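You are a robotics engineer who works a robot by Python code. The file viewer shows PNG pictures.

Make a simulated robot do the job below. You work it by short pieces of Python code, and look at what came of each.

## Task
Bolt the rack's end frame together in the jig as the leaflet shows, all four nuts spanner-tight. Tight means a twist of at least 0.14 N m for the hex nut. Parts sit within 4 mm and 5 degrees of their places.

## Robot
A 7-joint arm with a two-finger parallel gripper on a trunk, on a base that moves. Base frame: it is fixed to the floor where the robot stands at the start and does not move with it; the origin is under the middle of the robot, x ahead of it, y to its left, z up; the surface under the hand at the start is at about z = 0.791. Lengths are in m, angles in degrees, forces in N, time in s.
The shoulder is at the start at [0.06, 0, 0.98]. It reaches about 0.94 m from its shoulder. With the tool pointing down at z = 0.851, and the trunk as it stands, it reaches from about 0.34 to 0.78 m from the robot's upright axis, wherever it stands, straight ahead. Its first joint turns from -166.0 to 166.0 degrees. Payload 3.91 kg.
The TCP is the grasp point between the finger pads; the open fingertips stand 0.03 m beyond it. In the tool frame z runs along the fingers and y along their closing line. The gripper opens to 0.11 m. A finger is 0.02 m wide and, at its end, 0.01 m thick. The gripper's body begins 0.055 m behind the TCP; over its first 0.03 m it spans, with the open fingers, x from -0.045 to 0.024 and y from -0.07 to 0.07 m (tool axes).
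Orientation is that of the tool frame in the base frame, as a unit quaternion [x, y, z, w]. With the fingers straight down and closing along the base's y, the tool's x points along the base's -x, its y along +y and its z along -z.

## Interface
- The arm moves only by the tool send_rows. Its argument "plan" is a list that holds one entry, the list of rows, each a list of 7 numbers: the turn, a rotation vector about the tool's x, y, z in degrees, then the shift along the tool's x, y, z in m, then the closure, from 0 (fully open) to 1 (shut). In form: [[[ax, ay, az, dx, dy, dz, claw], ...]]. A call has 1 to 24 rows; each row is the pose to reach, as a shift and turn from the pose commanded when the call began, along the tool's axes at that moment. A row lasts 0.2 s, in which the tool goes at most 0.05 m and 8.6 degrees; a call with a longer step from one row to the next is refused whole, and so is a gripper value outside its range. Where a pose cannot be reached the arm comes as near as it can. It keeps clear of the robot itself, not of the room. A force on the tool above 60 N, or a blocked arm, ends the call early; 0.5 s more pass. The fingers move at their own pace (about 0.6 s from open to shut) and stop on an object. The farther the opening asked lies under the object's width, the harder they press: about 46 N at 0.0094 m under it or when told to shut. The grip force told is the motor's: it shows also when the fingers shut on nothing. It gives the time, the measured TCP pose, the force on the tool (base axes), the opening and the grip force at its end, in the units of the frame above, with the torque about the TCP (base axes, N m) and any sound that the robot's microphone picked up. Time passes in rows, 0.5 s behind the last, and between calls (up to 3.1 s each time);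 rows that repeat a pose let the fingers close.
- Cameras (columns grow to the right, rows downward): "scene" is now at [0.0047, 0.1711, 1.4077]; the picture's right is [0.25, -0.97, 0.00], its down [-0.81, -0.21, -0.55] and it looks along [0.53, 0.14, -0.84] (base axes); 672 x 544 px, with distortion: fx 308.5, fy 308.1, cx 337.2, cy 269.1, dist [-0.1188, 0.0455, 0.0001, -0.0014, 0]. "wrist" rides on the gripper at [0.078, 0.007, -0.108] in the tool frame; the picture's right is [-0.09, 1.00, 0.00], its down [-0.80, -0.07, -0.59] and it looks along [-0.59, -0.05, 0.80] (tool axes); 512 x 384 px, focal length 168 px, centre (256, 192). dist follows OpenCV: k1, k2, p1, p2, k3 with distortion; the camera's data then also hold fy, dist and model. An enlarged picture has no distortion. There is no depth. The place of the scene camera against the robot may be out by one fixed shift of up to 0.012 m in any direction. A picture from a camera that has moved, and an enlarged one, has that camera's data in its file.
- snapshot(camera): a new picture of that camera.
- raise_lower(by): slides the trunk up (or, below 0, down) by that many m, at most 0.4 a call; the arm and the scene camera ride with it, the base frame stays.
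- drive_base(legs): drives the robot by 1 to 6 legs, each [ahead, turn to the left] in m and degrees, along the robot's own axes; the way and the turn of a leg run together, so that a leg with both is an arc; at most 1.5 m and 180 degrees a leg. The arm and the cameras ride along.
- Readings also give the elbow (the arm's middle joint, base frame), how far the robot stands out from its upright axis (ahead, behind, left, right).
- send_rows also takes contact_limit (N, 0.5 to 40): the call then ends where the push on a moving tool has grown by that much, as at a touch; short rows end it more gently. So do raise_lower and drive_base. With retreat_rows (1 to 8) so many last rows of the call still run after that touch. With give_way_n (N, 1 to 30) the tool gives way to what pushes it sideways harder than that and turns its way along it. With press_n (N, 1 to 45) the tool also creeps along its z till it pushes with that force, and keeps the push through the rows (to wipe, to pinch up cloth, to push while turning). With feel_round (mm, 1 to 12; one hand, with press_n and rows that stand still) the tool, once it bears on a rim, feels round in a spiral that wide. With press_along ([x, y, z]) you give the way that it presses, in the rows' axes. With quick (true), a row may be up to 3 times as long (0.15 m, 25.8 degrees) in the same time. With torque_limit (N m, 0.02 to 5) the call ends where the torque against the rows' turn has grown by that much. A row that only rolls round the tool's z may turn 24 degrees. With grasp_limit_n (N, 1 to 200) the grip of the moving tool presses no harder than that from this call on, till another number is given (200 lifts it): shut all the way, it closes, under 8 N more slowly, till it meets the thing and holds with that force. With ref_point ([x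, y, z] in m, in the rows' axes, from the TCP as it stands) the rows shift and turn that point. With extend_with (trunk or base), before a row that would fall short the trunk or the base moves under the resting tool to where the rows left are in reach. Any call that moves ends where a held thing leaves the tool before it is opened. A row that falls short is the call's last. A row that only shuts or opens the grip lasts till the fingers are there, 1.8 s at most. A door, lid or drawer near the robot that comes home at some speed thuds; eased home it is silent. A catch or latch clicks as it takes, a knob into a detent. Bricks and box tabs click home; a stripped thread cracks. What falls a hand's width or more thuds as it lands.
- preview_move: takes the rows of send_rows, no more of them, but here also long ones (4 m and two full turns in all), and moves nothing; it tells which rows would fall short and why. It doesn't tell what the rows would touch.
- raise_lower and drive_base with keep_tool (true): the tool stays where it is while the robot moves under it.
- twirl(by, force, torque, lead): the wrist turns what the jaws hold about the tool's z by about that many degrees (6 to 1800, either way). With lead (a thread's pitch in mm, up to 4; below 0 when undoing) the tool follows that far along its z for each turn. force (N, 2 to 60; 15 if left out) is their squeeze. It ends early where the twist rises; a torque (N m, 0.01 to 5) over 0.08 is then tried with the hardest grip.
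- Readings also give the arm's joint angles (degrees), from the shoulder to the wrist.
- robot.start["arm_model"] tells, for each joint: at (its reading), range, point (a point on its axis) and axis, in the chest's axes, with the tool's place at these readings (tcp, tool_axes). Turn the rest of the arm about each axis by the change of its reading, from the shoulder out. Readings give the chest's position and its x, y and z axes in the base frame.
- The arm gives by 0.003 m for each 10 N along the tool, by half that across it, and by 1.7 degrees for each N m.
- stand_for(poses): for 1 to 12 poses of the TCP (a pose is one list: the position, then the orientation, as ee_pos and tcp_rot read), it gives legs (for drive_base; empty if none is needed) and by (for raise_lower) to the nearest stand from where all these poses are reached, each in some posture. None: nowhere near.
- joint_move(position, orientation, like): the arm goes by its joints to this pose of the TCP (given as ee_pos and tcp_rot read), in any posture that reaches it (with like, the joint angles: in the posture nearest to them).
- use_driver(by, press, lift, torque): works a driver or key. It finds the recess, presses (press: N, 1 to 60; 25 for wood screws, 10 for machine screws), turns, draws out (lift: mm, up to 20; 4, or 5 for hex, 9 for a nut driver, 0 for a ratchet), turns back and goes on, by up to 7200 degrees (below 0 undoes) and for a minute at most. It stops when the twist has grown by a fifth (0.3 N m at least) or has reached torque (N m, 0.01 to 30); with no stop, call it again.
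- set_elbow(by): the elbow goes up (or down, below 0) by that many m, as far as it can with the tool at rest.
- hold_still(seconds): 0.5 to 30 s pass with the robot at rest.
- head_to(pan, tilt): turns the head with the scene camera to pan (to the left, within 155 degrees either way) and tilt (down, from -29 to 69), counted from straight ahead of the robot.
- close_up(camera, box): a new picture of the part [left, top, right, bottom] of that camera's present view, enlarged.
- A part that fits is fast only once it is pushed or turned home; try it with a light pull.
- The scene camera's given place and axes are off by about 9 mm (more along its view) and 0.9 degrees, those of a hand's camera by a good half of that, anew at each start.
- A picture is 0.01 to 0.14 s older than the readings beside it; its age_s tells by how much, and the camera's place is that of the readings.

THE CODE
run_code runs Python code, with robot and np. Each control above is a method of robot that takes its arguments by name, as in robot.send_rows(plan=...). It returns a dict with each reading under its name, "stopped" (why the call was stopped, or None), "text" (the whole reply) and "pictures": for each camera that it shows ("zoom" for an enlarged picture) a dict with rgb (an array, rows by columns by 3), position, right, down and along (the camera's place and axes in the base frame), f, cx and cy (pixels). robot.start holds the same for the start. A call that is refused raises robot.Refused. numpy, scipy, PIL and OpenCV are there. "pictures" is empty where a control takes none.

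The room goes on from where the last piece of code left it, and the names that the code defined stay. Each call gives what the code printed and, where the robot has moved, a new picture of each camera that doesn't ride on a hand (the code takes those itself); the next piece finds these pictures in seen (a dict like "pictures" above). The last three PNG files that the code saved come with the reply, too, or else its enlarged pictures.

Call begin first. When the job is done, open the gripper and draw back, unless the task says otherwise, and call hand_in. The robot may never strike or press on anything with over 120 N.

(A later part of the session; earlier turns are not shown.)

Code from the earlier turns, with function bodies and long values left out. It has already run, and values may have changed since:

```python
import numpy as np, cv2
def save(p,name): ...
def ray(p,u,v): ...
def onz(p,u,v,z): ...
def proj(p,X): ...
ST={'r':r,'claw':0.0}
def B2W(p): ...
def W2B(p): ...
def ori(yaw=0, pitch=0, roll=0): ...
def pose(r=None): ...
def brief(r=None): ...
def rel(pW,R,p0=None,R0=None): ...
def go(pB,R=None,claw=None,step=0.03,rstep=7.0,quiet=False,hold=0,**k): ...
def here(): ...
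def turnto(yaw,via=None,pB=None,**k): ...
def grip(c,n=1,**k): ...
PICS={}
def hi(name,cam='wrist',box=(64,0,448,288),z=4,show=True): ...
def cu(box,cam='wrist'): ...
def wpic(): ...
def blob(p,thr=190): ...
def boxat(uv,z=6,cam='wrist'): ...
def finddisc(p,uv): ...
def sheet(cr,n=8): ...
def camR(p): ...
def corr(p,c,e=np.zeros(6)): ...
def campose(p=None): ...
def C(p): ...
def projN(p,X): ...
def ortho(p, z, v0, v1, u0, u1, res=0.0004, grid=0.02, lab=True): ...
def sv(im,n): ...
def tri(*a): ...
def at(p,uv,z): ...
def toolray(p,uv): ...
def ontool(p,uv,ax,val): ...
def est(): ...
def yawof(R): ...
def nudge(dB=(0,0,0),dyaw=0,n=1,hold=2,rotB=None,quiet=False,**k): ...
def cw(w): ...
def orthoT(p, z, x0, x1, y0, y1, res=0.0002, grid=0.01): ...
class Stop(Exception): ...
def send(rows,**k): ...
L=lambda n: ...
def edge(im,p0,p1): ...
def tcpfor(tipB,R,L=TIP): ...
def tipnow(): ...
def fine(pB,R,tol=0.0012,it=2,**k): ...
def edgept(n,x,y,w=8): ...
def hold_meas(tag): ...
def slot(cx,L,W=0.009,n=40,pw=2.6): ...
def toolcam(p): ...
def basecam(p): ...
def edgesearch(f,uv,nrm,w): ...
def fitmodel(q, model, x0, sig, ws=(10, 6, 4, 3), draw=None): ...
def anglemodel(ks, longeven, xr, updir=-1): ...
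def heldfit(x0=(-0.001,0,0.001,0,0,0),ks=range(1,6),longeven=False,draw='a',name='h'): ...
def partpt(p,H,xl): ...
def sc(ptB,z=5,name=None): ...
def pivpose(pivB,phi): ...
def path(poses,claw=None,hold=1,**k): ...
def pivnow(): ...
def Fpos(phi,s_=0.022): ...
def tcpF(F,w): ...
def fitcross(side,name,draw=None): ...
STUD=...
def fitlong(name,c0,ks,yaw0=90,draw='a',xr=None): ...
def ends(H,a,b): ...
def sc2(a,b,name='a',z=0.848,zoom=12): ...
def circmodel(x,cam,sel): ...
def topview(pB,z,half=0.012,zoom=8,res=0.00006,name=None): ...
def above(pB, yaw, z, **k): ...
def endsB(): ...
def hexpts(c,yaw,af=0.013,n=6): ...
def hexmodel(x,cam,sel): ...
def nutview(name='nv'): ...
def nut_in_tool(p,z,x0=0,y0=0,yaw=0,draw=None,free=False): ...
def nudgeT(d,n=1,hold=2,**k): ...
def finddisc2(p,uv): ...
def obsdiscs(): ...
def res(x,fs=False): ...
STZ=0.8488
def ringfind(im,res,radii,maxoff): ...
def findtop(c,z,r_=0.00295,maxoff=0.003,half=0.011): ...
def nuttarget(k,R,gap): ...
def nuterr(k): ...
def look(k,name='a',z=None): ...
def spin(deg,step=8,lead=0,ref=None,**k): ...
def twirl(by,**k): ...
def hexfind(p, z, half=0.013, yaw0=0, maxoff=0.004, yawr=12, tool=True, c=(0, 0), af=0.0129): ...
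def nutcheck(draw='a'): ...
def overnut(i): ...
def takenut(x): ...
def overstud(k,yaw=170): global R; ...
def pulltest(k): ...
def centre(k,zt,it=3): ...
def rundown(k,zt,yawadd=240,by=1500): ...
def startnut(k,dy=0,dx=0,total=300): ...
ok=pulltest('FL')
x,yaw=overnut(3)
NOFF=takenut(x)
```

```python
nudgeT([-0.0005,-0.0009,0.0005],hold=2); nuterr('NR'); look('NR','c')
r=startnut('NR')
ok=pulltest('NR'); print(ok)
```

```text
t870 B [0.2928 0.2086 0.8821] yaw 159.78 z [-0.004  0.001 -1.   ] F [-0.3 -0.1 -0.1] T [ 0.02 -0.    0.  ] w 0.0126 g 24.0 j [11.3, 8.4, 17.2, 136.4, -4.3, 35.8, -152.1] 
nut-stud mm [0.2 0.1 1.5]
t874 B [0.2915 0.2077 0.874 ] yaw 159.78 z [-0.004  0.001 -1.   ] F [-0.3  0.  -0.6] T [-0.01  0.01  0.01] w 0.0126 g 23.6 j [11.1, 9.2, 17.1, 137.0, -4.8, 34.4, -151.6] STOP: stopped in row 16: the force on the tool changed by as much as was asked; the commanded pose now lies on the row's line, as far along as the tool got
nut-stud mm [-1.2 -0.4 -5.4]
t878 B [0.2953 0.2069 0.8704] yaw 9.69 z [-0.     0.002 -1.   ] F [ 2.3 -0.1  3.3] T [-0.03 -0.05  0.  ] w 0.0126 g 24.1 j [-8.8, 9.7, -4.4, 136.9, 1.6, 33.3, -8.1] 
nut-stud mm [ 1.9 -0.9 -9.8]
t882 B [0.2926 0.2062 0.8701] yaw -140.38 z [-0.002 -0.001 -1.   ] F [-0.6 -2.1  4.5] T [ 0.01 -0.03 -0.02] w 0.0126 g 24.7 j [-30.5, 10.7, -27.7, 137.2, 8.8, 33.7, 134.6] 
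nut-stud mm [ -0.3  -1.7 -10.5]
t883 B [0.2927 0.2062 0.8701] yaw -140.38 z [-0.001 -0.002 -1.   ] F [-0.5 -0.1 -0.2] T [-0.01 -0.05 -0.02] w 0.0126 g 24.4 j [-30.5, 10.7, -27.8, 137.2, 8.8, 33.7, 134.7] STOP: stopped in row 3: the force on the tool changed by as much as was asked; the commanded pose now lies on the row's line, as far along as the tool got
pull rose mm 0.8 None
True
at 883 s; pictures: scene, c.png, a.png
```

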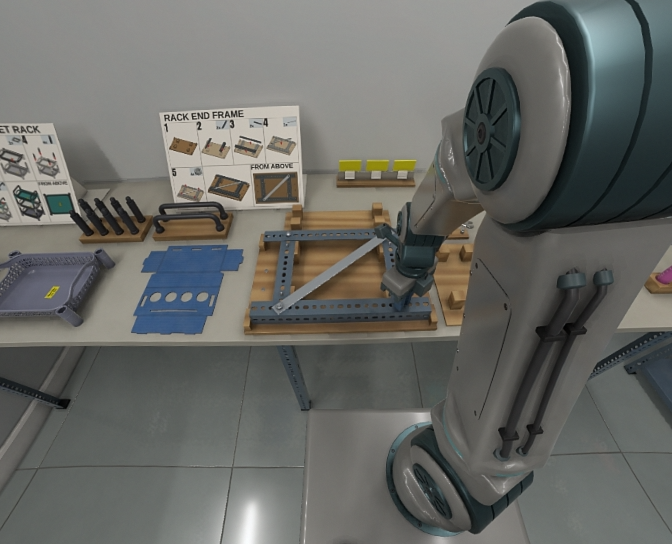

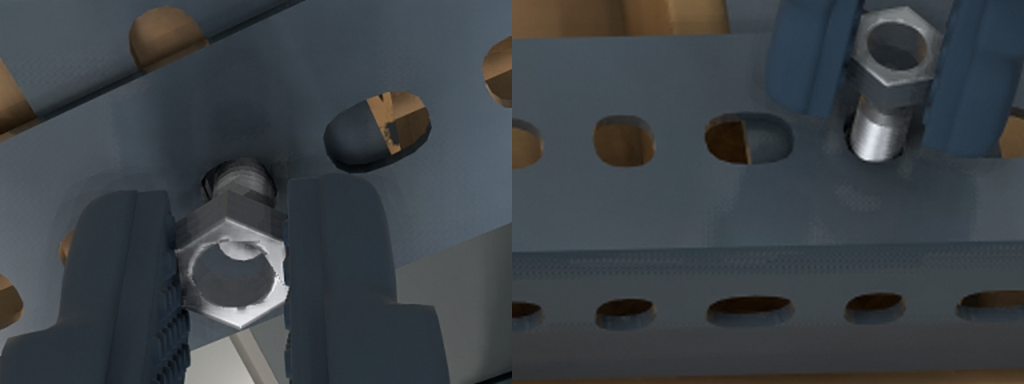

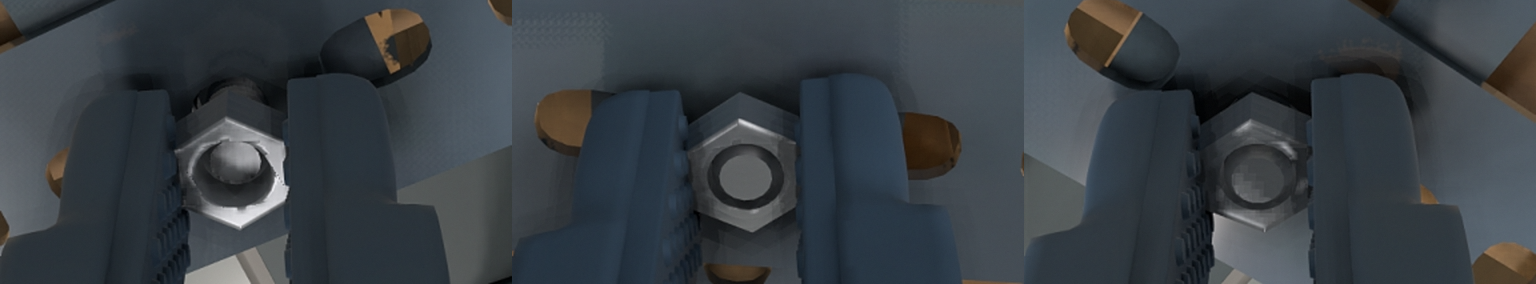

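```python
r=rundown('NR',0.8742,yawadd=240,by=1800)
nudge([0,0,0.04],n=4,hold=0)
go([0.40,0.15,0.95],ori(40),quiet=True)
go([0.58,0.02,0.93],ori(0),claw=cw(0.07),hold=1)
def corners(name='a',zoom=24):
    ims=[sc([*STUD[k],0.843],zoom)['rgb'][60:400,200:600] for k in ('FL','FR','NL','NR')]
    sv(np.vstack([np.hstack(ims[:2]),np.hstack(ims[2:])]),name)
corners('c')
hi('sp1',box=(128,0,384,192),z=4);
```

```text
t884 B [0.2928 0.2073 0.8693] yaw -139.87 z [-0.002  0.008 -1.   ] F [ 0.3  0.1 -1. ] T [-0.01  0.01  0.02] w 0.0242 g 0.1 j [-30.1, 10.7, -27.4, 137.2, 9.6, 33.8, 133.4] 
t894 B [0.2931 0.2093 0.8736] yaw 99.33 z [ 0.003  0.    -1.   ] F [-0.2  0.4 -0.6] T [0.   0.01 0.02] w 0.0242 g 0.0 j [-2.7, 9.0, 2.5, 137.0, -0.7, 33.9, -95.2] 
centre: stud [0.2938 0.207  0.8487] d mm [ 0.  -1.8  0.5]
centre: stud [0.2934 0.2072 0.8481] d mm [0.2 0.7 0.2]
{'stopped': 'the twist at the wrist rose to the torque asked for', 'mean force': [0.02, -0.24, 0.21], 'fingers rolled': 1160.0, 'strokes': 8}
t960 B [0.2942 0.2075 0.8702] yaw -111.56 z [ 0.003 -0.005 -1.   ] F [ 0.2 -1.1  0.2] T [-0.   -0.01 -0.02] w 0.0215 g 0.1 j [-47.5, 13.1, -45.9, 137.2, 16.2, 34.4, 98.8] STOP: the twist at the wrist rose to the torque asked for
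t961 B [0.2928 0.2074 0.9115] yaw -111.65 z [ 0.003 -0.005 -1.   ] F [-0.1  0.6  0.6] T [0.01 0.01 0.01] w 0.0215 g 0.1 j [-52.3, 6.2, -49.3, 134.8, 6.8, 41.1, 108.1] 
t968 B [0.5809 0.0207 0.9289] yaw 0.21 z [-0.002  0.002 -1.   ] F [ 0.1  0.7 -0.9] T [ 0.01 -0.01 -0.02] w 0.0703 g 0.1 j [-2.7, 47.9, -31.7, 66.3, 24.3, 72.1, -29.6]
at 968 s; pictures: scene, a.png, c.png, sp1.png
```

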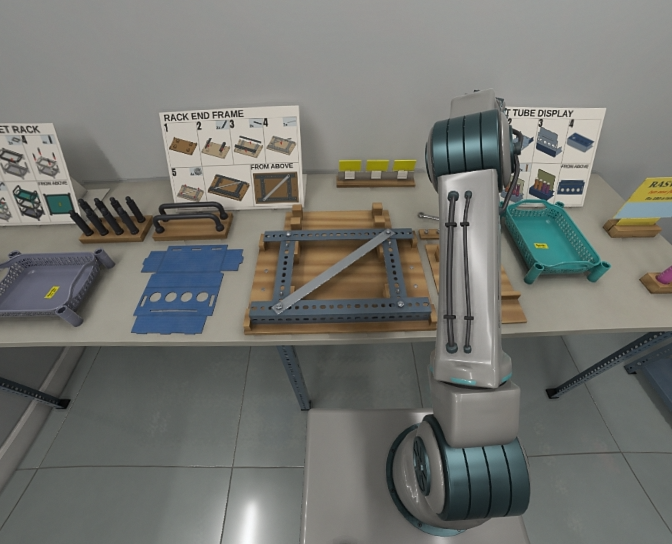

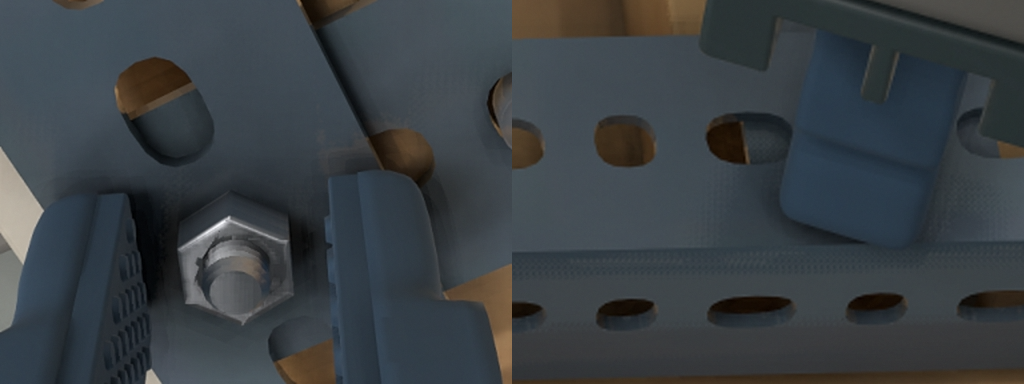

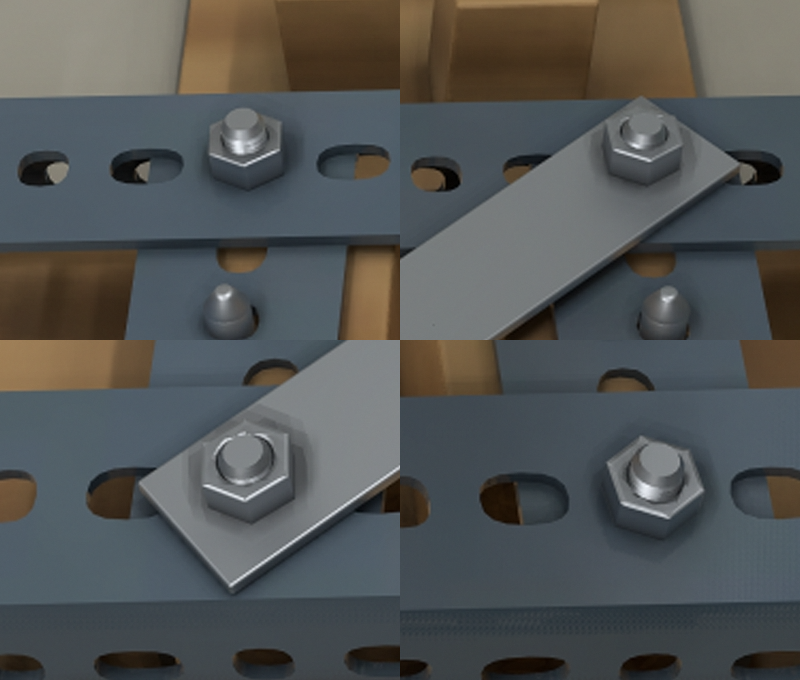

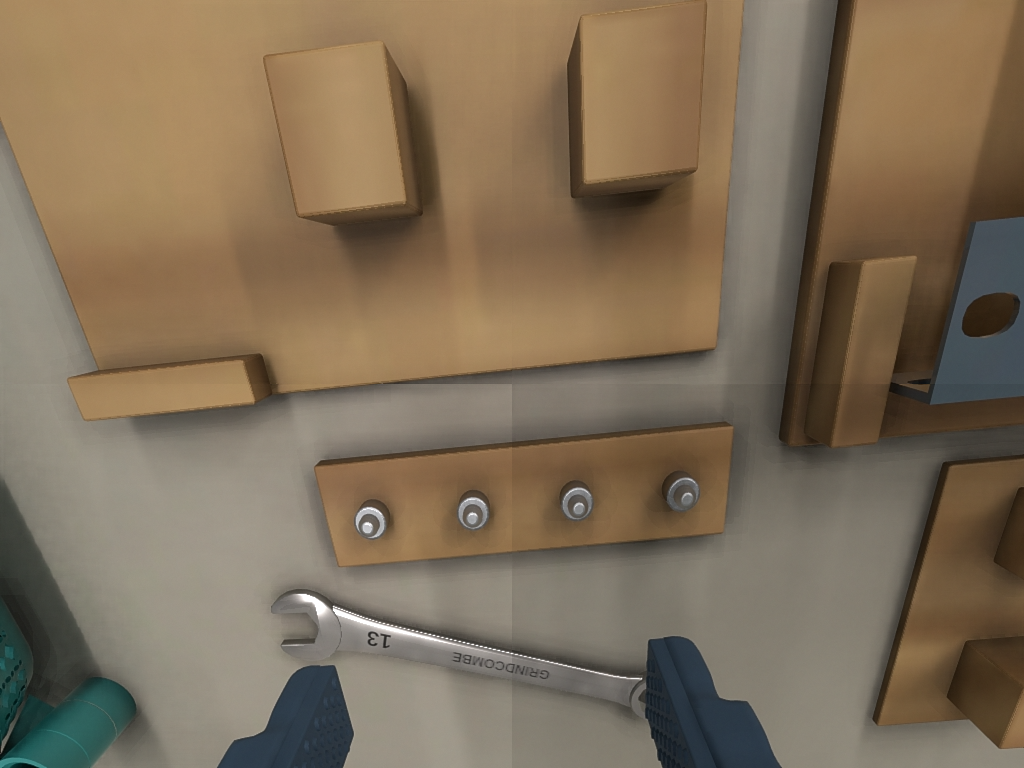

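```python
go([0.635,0.012,0.90],ori(0),hold=1); hi('sp2',box=(160,96,352,192),z=6,show=False)
go([0.60,0.012,0.86],ori(0,-25),hold=1); hi('sp3',box=(128,96,384,192),z=4,show=False)
go([0.63,0.012,0.90],ori(0),quiet=True)
go([0.635,0.012,0.85],ori(-110),claw=cw(0.05),hold=1); hi('sp4',box=(128,0,384,192),z=4)
go([0.635,0.012,0.86],ori(-20),quiet=True)
go([0.635,0.012,0.85],ori(70),hold=1); hi('sp5',box=(128,0,384,192),z=4)
sv(PICS['sp3']['rgb'],'sp3')
```

```text
t970 B [0.6328 0.0126 0.9009] yaw -0.36 z [ 0.003 -0.006 -1.   ] F [ 0.3 -0.1  0.2] T [ 0.01  0.01 -0.01] w 0.0703 g 0.1 j [1.7, 59.0, -29.8, 48.1, 25.5, 77.5, -25.1] 
t971 B [0.6007 0.0119 0.8597] yaw 0.28 z [ 0.423  0.006 -0.906] F [0.2 0.5 0.3] T [-0.01 -0.03 -0.03] w 0.0703 g 0.0 j [4.2, 42.6, -18.4, 88.2, 39.4, 32.0, -47.7] 
t976 B [0.6341 0.0104 0.8498] yaw -110.18 z [ 0.002 -0.003 -1.   ] F [-0.3 -0.4  0. ] T [-0.   -0.02  0.02] w 0.0499 g 0.0 j [-4.0, 66.2, -46.6, 50.8, 43.1, 76.5, 77.2] 
t982 B [0.6346 0.0116 0.8506] yaw 69.98 z [-0.003  0.001 -1.   ] F [ 0.7  0.5 -0.8] T [ 0.05 -0.04  0.02] w 0.0499 g 0.0 j [6.8, 60.4, -16.2, 50.4, 14.9, 71.0, -91.5]
at 982 s; pictures: scene, sp4.png, sp5.png, sp3.png
```

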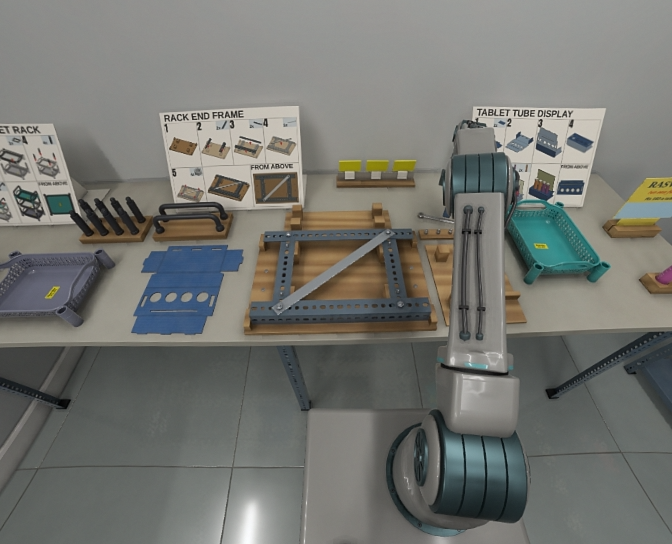

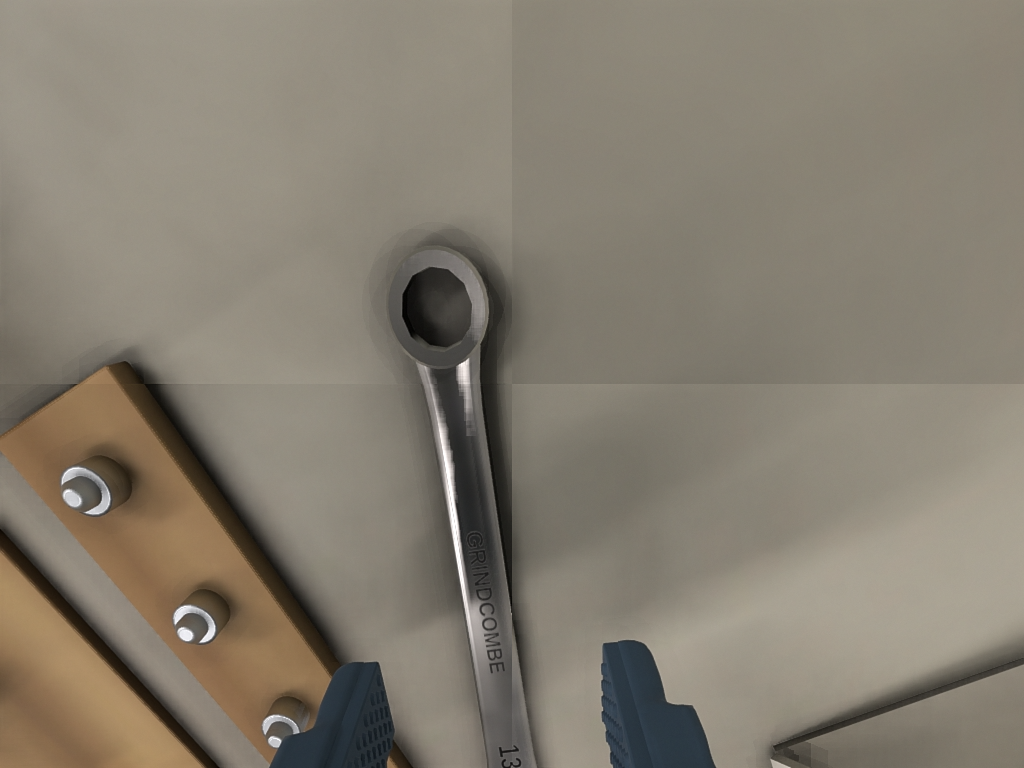

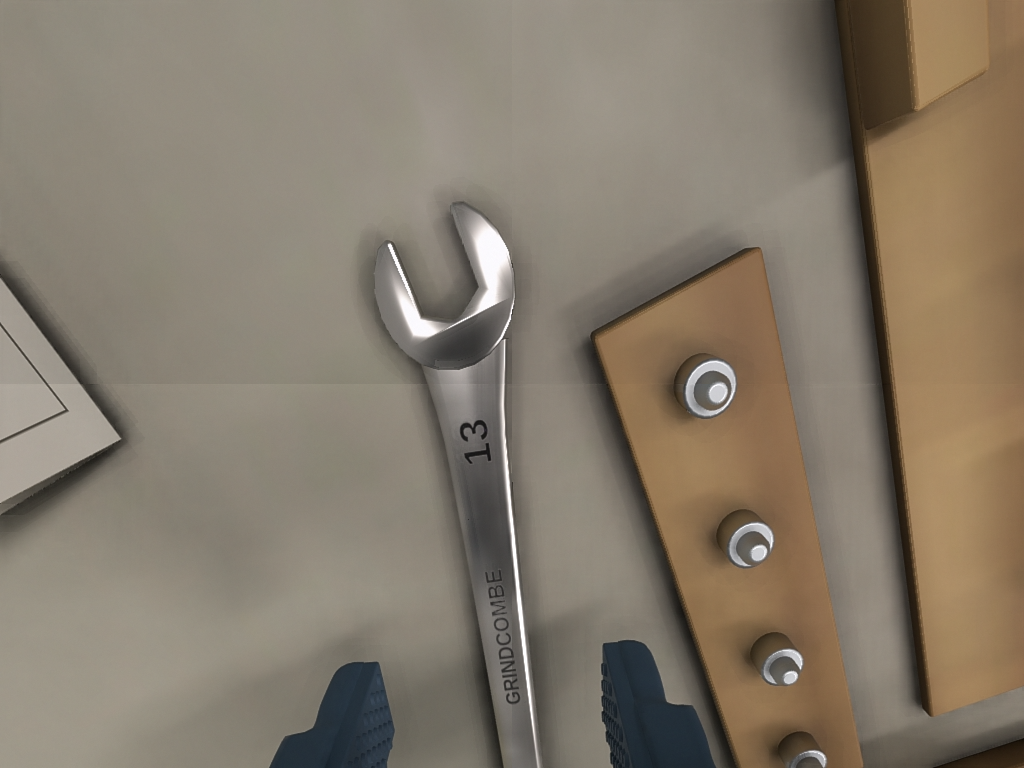

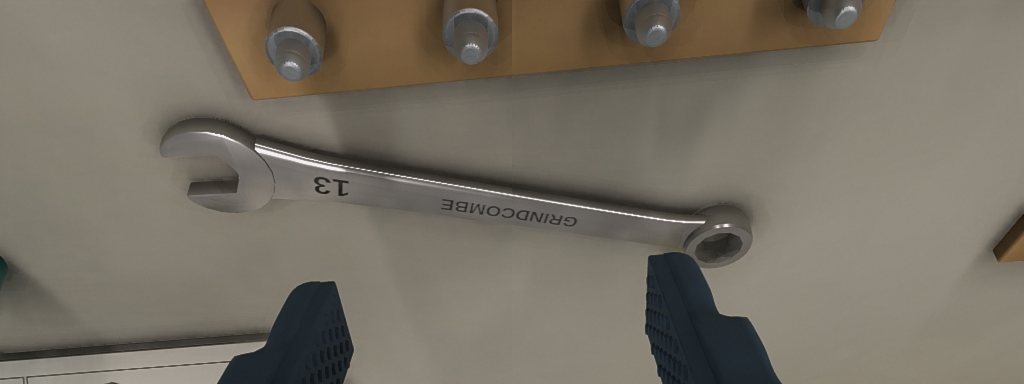

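```python
print('ring',tri(('sp4',(437,307)),('sp3',(719,245)),('t2',(605,638))))
print('jaw tips',tri(('sp5',(389,242)),('sp3',(189,194))),tri(('sp5',(454,203)),('sp3',(162,155))))
print('throat',tri(('sp5',(421,319)),('sp3',(238,192))))
print('13',tri(('sp5',(476,441)),('sp3',(331,186)),('sp1',(378,640))))
print('G',tri(('sp5',(514,697)),('sp3',(569,222)),('sp4',(476,540))),'E',tri(('sp5',(494,576)),('sp3',(446,205)),('sp4',(497,668))))
print('leaflet corner',tri(('sp5',(120,439)),('sp4',(773,748))))
a=cu(boxat((128+445/4,290/4),8))
sv(ortho(dict(a),0.785,0.59,0.635,-0.078,-0.028,res=0.00008,grid=0.005),'a')
sv(PICS['sp2']['rgb'][:, :][::1,::1][100:700,100:1500:1][::,::][:, :1020],'b')
sv(np.hstack([ortho(PICS['sp4'],0.787,0.640,0.680,0.06,0.10,res=0.0001,grid=0.005)[:398,:398],cv2.resize(PICS['sp3']['rgb'][180:280,660:780],None,fx=4,fy=4,interpolation=cv2.INTER_CUBIC)[:398]]),'c')
```

```text
ring (array([0.6552, 0.0812, 0.7876]), [0.67, 0.92, 1.37])
jaw tips (array([ 0.6166, -0.0726,  0.7842]), [0.35, 0.35]) (array([ 0.6017, -0.0722,  0.7849]), [0.23, 0.23])
throat (array([ 0.6171, -0.0585,  0.7847]), [0.49, 0.49])
13 (array([ 0.6177, -0.0322,  0.7858]), [0.58, 0.85, 1.07])
G (array([0.6389, 0.034 , 0.7868]), [0.87, 0.56, 0.74]) E (array([ 0.6277, -0.0015,  0.7866]), [0.8, 0.66, 0.62])
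leaflet corner (array([ 0.6948, -0.068 ,  0.7828]), [0.1, 0.1])
at 982 s; pictures: a.png, b.png, c.png
```

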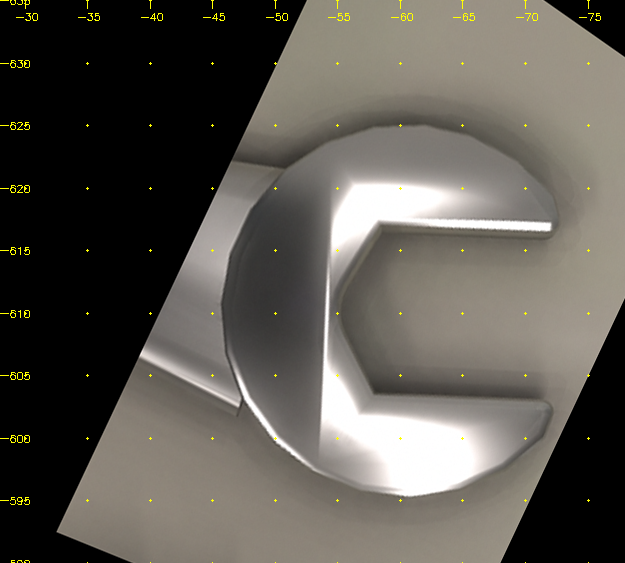

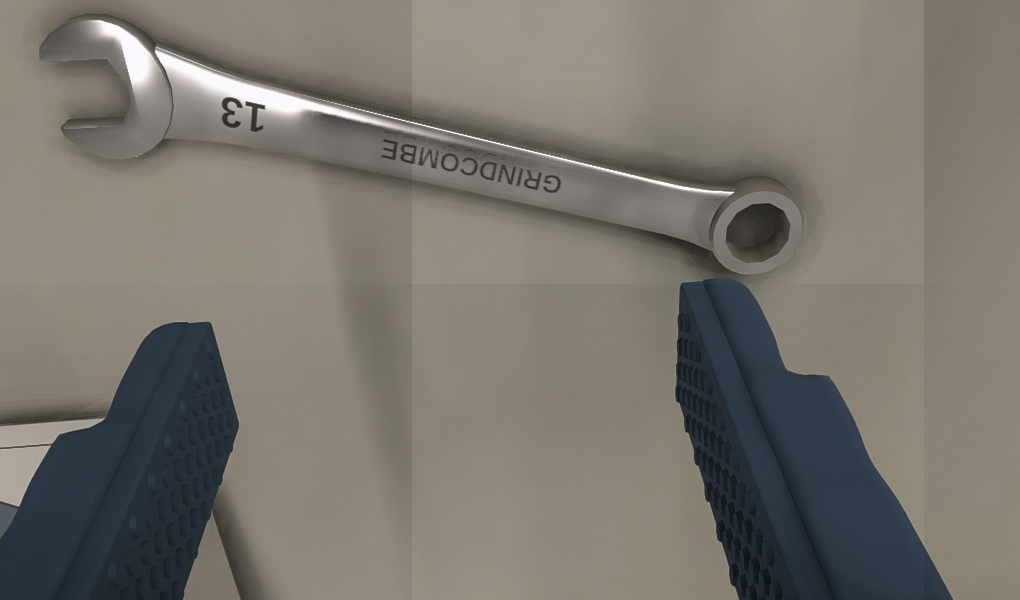

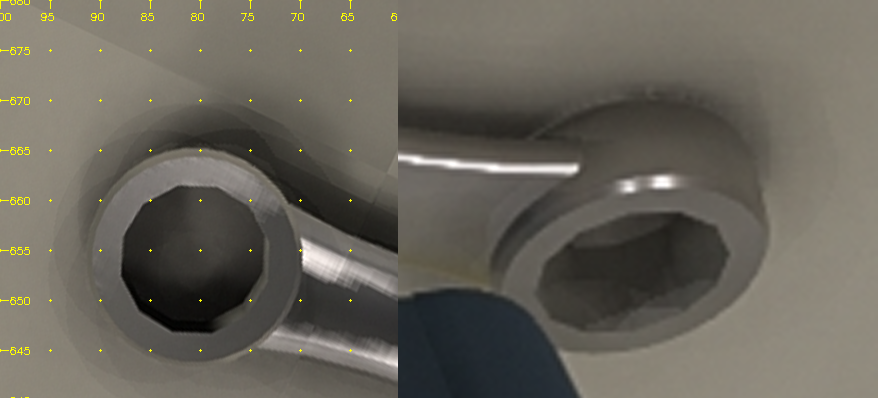

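```python
SPG=np.array([0.6328,0.0092]); SPYAW=72.8
R=ori(SPYAW)
go([*SPG,0.825],R,claw=cw(0.026),step=0.008,hold=2)
p=hi('g',box=(192,32,320,192),z=4,show=False)
e=est()[0]; sv(orthoT(p,e[2]-0.786,-0.02,0.10,-0.03,0.03,res=0.00015),'a'); print(e)
```

```text
t983 B [0.6335 0.0083 0.8231] yaw 72.50 z [-0.006 -0.001 -1.   ] F [-0.  -0.1 -1.3] T [-0.01  0.   -0.01] w 0.0256 g 0.0 j [7.2, 62.0, -15.3, 51.7, 14.4, 68.1, -94.2] 
[0.63315517 0.00916978 0.82353257]
at 983 s; pictures: scene, a.png
```

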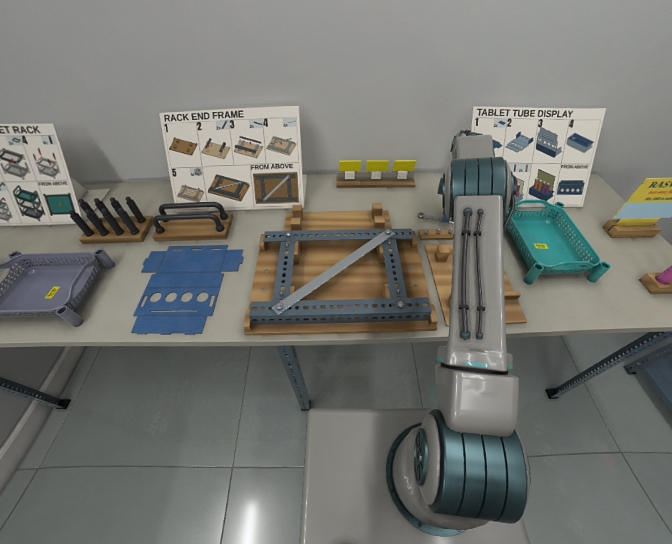

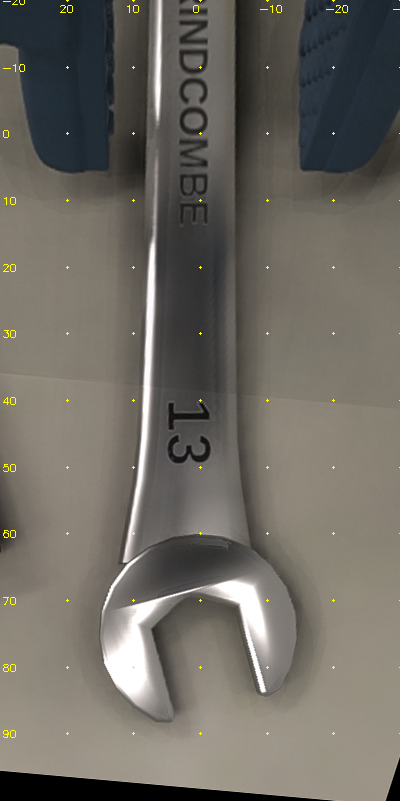

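```python
r=nudge(W2B(pose()[1].apply([0,0.0012,0.008])),dyaw=-0.6,n=5,hold=1,contact_limit=3)
r=nudge([0,0,-0.010],n=16,hold=1,contact_limit=2.5)
zt=est()[0][2]; print('touch',zt)
nudge([0,0,0.0008],hold=2); print(est()[0],ST['r'].get('mean force'))
grip(1.0,n=5,grasp_limit_n=200)
SP0=est(); print(SP0[0],yawof(SP0[1]))
hi('g0',box=(192,32,320,192),z=4,show=False)
nudge([0,0,0.006],n=3,hold=3); print(ST['r'].get('mean force'))
hi('g',box=(192,32,320,192),z=4,show=False)
sv(np.hstack([PICS['g0']['rgb'],PICS['g']['rgb']]),'a')
```

```text
t985 B [0.6315 0.0102 0.815 ] yaw 72.09 z [-0.007  0.    -1.   ] F [0.7 1.  0. ] T [0.   0.01 0.03] w 0.0256 g 0.0 j [7.1, 62.2, -15.2, 52.6, 14.5, 67.0, -93.8] 
t988 B [0.6333 0.0102 0.8118] yaw 72.09 z [-0.004 -0.    -1.   ] F [-1.1 -0.   0.6] T [-0.03  0.02  0.01] w 0.0256 g 0.0 j [7.2, 62.5, -15.1, 52.7, 14.5, 66.5, -93.8] STOP: stopped in row 13: the force on the tool changed by as much as was asked; the commanded pose now lies on the row's line, as far along as the tool got
touch 0.81083552158008
t989 B [0.6319 0.0099 0.8104] yaw 72.09 z [-0.007  0.    -1.   ] F [0.1 0.5 0.5] T [ 0.03 -0.01  0.02] w 0.0256 g 0.1 j [7.2, 62.5, -15.1, 52.7, 14.5, 66.6, -93.8] 
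[0.63189968 0.01015782 0.81044968] [0.21, 0.08, -0.17]
t990 B [0.632  0.0098 0.8104] yaw 72.09 z [-0.007  0.    -1.   ] F [ 0.6 -0.4  0.1] T [-0.01  0.    0.02] w 0.0122 g 46.0 j [7.2, 62.5, -15.1, 52.6, 14.5, 66.7, -93.8] 
[0.63204284 0.0100869  0.81045235] 72.1177804319935
t991 B [0.6328 0.0115 0.8172] yaw 72.09 z [-0.007  0.    -1.   ] F [ 0.6 -0.5  0.4] T [ 0.01 -0.02  0.03] w 0.0122 g 45.5 j [7.1, 62.0, -15.1, 52.5, 14.3, 67.3, -93.6] 
[-0.09, -0.09, -0.56]
at 991 s; pictures: scene, a.png
```

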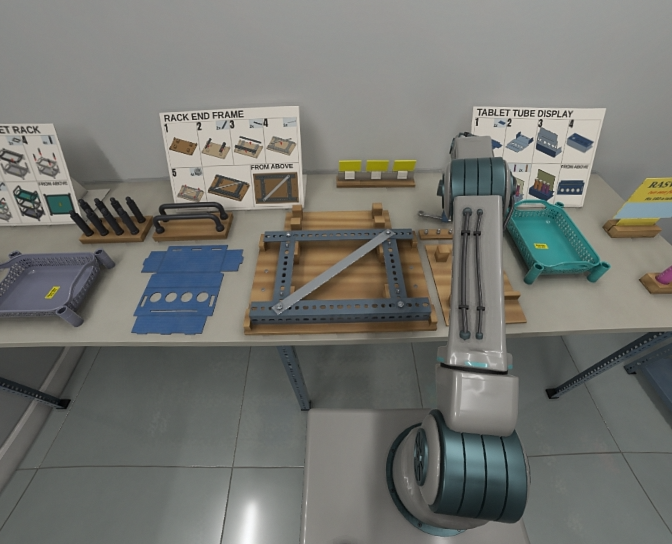

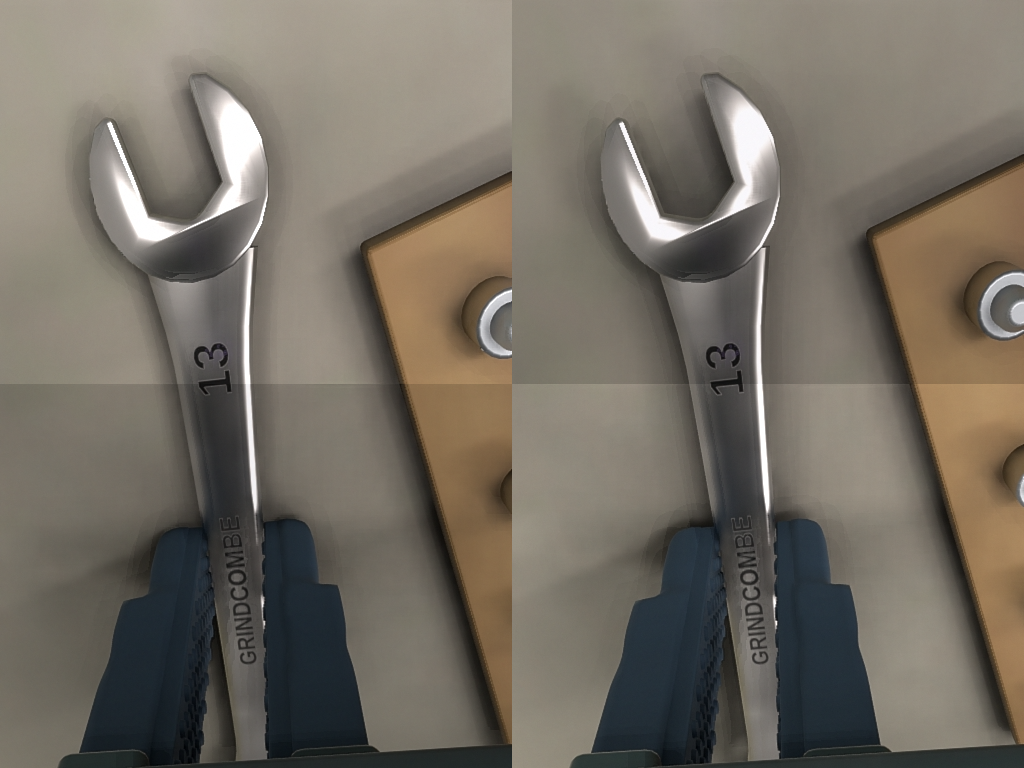

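```python
JB=[205,42,269,90]
p=cu(JB); PICS['jaw']=p
sv(orthoT(p,0.0255,0.058,0.094,-0.018,0.018,res=0.00005,grid=0.002),'a')
go([0.62,0.02,0.90],ori(72),step=0.008)
def measnut(k,yaw,draw=None):
    # camera ahead of the jaw cannot see through it, so look from beside it
    R=ori(yaw); off=W2B(R.apply([0.085,0.035,0]))
    go([STUD[k][0]-off[0],STUD[k][1]-off[1],0.895],R,hold=2,quiet=True)
    X,Xt,im=findtop(STUD[k],STZ)
    w=C(dict(wpic(),cam='wrist')); p=cu(boxat(proj(w,B2W([*STUD[k],NTOP[k]])),10))
    x,y,im2=hexfind(p,NTOP[k],tool=False,c=STUD[k],yaw0=0,yawr=30,maxoff=0.003)
    e,Re=est(); y+=yawof(Re)-yawof(C(p)['tR'])
    print(k,'stud',X.round(4),'hex',x.round(4),'corner dir',round(y,1))
    return X,y,im2
NTOP={'FR':0.8463,'NL':0.8463,'FL':0.8438,'NR':0.8438}
NA={}; ims=[]
for k,yaw in (('FR',10),('FL',10),('NL',70),('NR',-40)):
    if k=='NR': go([0.36,0.30,0.91],ori(10),quiet=True)
    X,y,im=measnut(k,yaw); STUD[k]=X[:2]; NA[k]=y; ims.append(im)
sv(np.vstack([np.hstack(ims[:2]),np.hstack(ims[2:])]),'b')
```

```text
t994 B [0.6199 0.0169 0.9004] yaw 72.09 z [ 0.006  0.001 -1.   ] F [-0.8 -0.3 -0.7] T [ 0.    0.02 -0.01] w 0.0122 g 46.0 j [6.5, 53.8, -15.0, 54.9, 12.8, 72.4, -93.0] 
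FR stud [0.5218 0.2083 0.8492] hex [0.5217 0.2088 0.8463] corner dir 3.1
FL stud [0.5209 0.4734 0.8484] hex [0.5206 0.4735 0.8438] corner dir 3.0
NL stud [0.2933 0.4744 0.8479] hex [0.2932 0.4734 0.8463] corner dir 6.0
NR stud [0.293  0.2076 0.8485] hex [0.2935 0.2084 0.8438] corner dir 8.1
at 1006 s; pictures: scene, a.png, b.png
```

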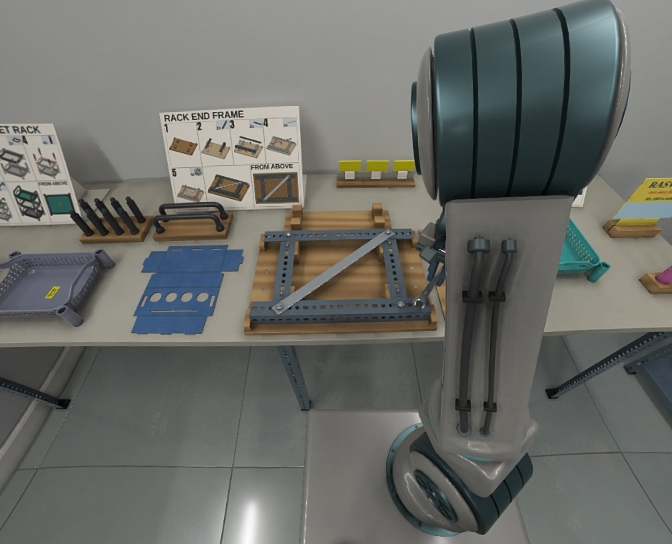

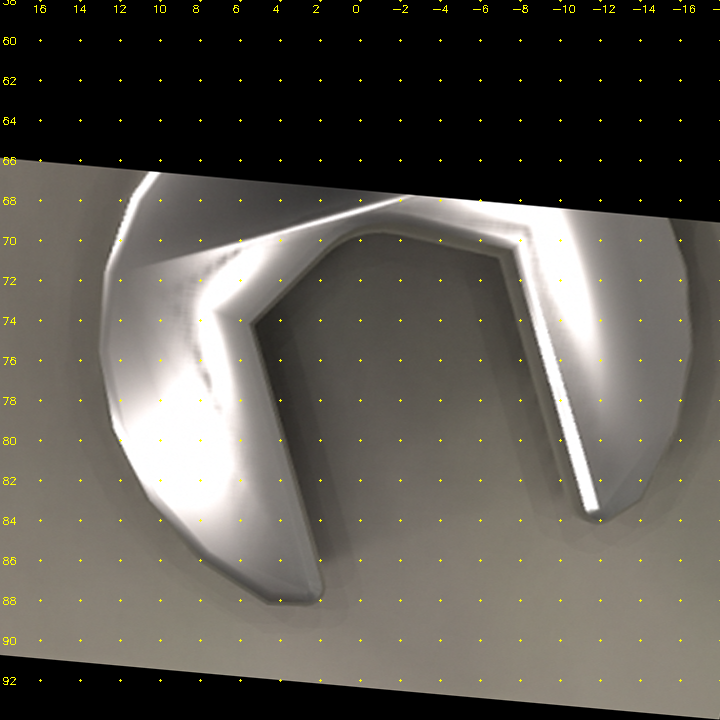

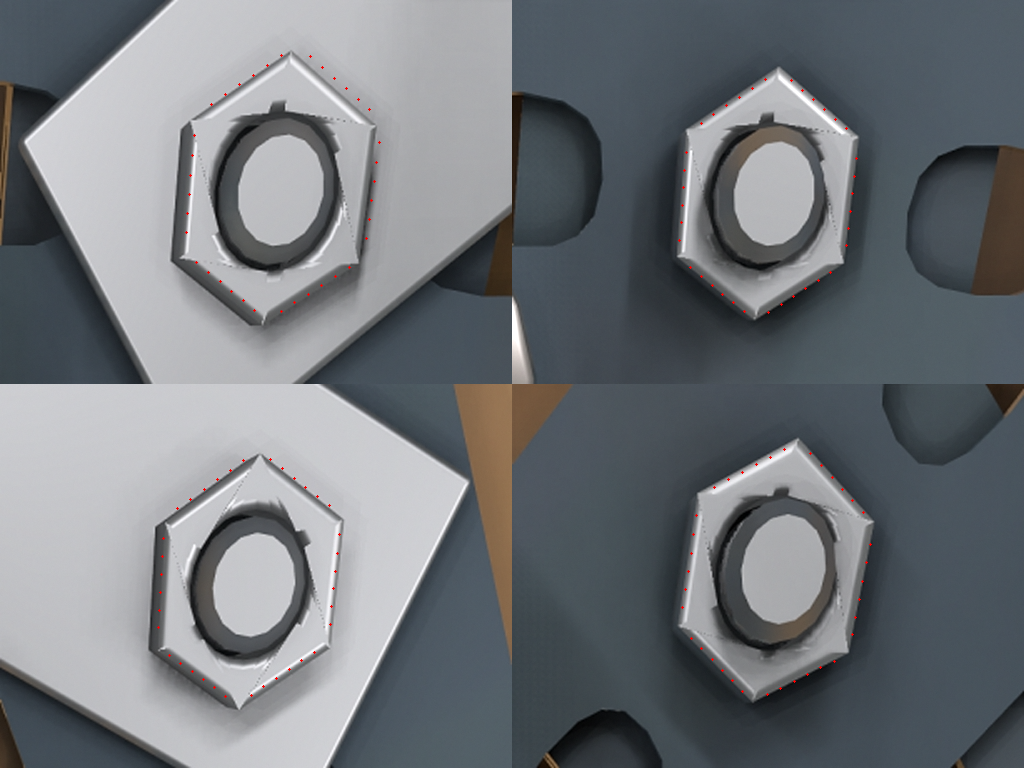

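```python
JC=np.array([0.0771,-0.0025,0.030]); JA=-14.7; JD=np.array([np.cos(np.radians(JA)),np.sin(np.radians(JA)),0])
PLATE={k:NTOP[k]-0.0065 for k in NTOP}
def jawpose(k,th,back,dz):
    R=ori(th,-1.0); return np.r_[STUD[k],PLATE[k]+dz]-W2B(R.apply(JC+JD*back)),R
def jawnow():
    e,R=est(); return e+W2B(R.apply(JC))
def jawview(k,name='a'):
    w=C(dict(wpic(),cam='wrist')); p=cu([207,14,292,78]); PICS['jv']=p
    e,R=est(); Xn=R.inv().apply(B2W(np.r_[STUD[k],NTOP[k]]-e))
    x,y,im=hexfind(p,Xn[2],c=Xn[:2],yaw0=JA,yawr=10,maxoff=0.003)
    d=x[:2]-JC[:2]; al=d@JD[:2]; lat=d@np.array([-JD[1],JD[0]])
    print('nut from jaw seat: along %.1f lateral %.1f mm, turn %.1f deg, jaw z over plate %.1f'%(al*1e3,lat*1e3,y-JA,(jawnow()[2]-PLATE[k])*1e3))
    b=sc(np.r_[STUD[k],0.843],20)['rgb'][80:464,80:592]
    sv(np.hstack([im,b]),name); return al,lat,y-JA
def approach(k,th):
    pB,R=jawpose(k,th,0.017,0.025); go(pB,R,step=0.02,hold=0,quiet=True)
    pB,R=jawpose(k,th,0.017,0.004); go(pB,R,step=0.004,hold=2,contact_limit=3)
    return jawview(k)
go([0.45,0.15,0.91],ori(10),quiet=True)
THK={'FR':NA['FR']+JA+60}
al,lat,dy=approach('FR',THK['FR'])
```

```text
t1012 B [0.5799 0.2825 0.8746] yaw 48.49 z [ 0.008  0.007 -1.   ] F [-0.1 -0.1 -0.7] T [ 0.01  0.03 -0.01] w 0.0122 g 45.9 j [-21.9, 45.9, -19.7, 75.9, 16.6, 60.4, -50.3] 
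nut from jaw seat: along 18.2 lateral 0.3 mm, turn -1.0 deg, jaw z over plate 4.3
at 1012 s; pictures: scene, a.png
```

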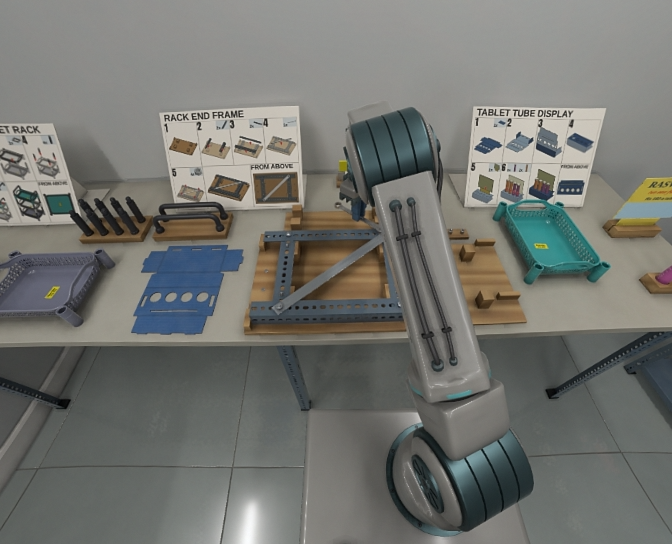

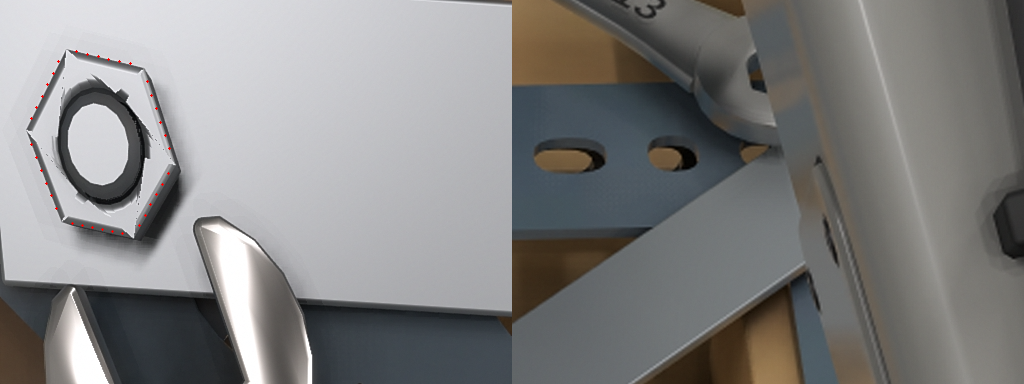

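```python
def jawmove(al=0,lat=0,dz=0,**k):
    R_=pose()[1]; d=W2B(R_.apply(JD*al+np.array([-JD[1],JD[0],0])*lat)); d[2]=dz
    return nudge(d,**k)
def jawview(k,name='a'):
    p=cu([192,22,277,86]); PICS['jv']=p
    e,R=est(); Xn=R.inv().apply(B2W(np.r_[STUD[k],NTOP[k]]-e))
    x,y,im=hexfind(p,Xn[2],c=Xn[:2],yaw0=JA,yawr=10,maxoff=0.003)
    d=x[:2]-JC[:2]; al=d@JD[:2]; lat=d@np.array([-JD[1],JD[0]])
    print('nut from jaw seat: along %.1f lateral %.1f mm, turn %.1f deg, jaw z over plate %.1f'%(al*1e3,lat*1e3,y-JA,(jawnow()[2]-PLATE[k])*1e3))
    b=sc(np.r_[STUD[k],0.843],20)['rgb'][80:464,80:592]
    sv(np.hstack([im,b]),name); return al,lat,y-JA
r=jawmove(0.002,lat,-0.006,n=12,hold=1,contact_limit=2)
print('touch over plate',(jawnow()[2]-PLATE['FR'])*1e3)
jawmove(0,0,0.0008,hold=3); print(ST['r'].get('mean force'))
al,lat,dy=jawview('FR')
```

```text
t1014 B [0.5777 0.2806 0.8711] yaw 48.49 z [ 0.007  0.005 -1.   ] F [-0.6 -0.9  0.4] T [-0.06  0.05 -0.01] w 0.0122 g 45.5 j [-22.7, 46.4, -21.2, 76.1, 17.8, 60.3, -51.2] STOP: stopped in row 9: the force on the tool changed by as much as was asked; the commanded pose now lies on the row's line, as far along as the tool got
touch over plate 1.1340492436086036
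t1015 B [0.5785 0.2835 0.8722] yaw 48.49 z [ 0.008  0.007 -1.   ] F [-0.1 -0.2 -0.5] T [-0.03  0.    0.03] w 0.0122 g 45.7 j [-22.7, 46.2, -21.1, 76.1, 17.9, 60.3, -51.2] 
[-0.18, 0.09, -1.24]
nut from jaw seat: along 17.6 lateral 0.3 mm, turn -1.0 deg, jaw z over plate 1.4
at 1015 s; pictures: scene, a.png
```

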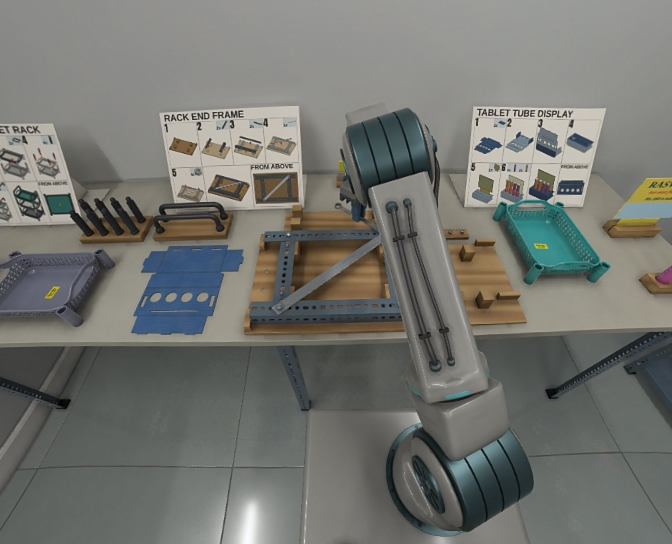

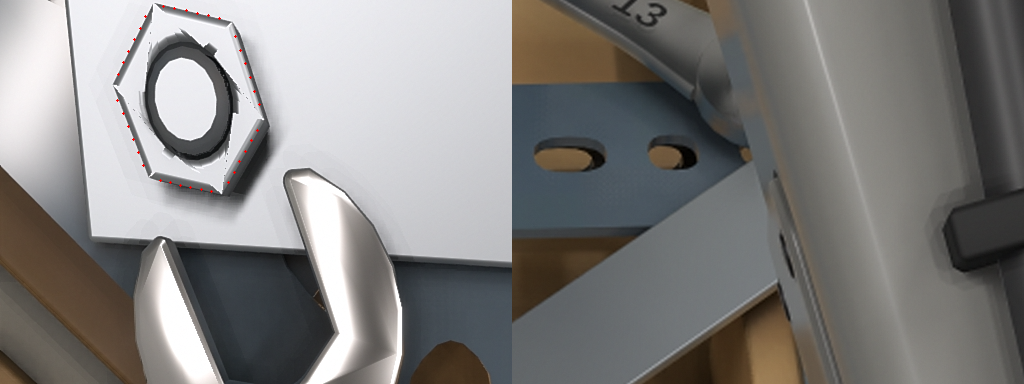

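```python
r=jawmove(0.005,lat,0,n=5,hold=1,contact_limit=3)
al,lat,dy=jawview('FR','a')
if not r['stopped']:
    r=jawmove(al-0.0005,lat,0,n=12,hold=3,contact_limit=3)
    print(r.get('mean force'))
    al,lat,dy=jawview('FR','b')
```

```text
t1016 B [0.5755 0.2799 0.8721] yaw 48.59 z [ 0.012  0.008 -1.   ] F [ 1.5  0.6 -1.6] T [ 0.04 -0.08  0.07] w 0.0122 g 45.8 j [-22.5, 45.6, -21.0, 77.3, 17.8, 59.7, -51.7] 
nut from jaw seat: along 13.5 lateral -0.4 mm, turn 0.0 deg, jaw z over plate 2.0
t1018 B [0.5756 0.2782 0.8721] yaw 48.69 z [ 0.01   0.008 -1.   ] F [ 1.3  0.6 -1. ] T [-0.02  0.01  0.04] w 0.0122 g 46.2 j [-22.5, 45.6, -21.0, 77.3, 17.8, 59.5, -51.9] STOP: stopped in row 3: the force on the tool changed by as much as was asked; the commanded pose now lies on the row's line, as far along as the tool got
None
nut from jaw seat: along 12.6 lateral 0.2 mm, turn 6.0 deg, jaw z over plate 1.0
at 1018 s; pictures: scene, a.png, b.png
```

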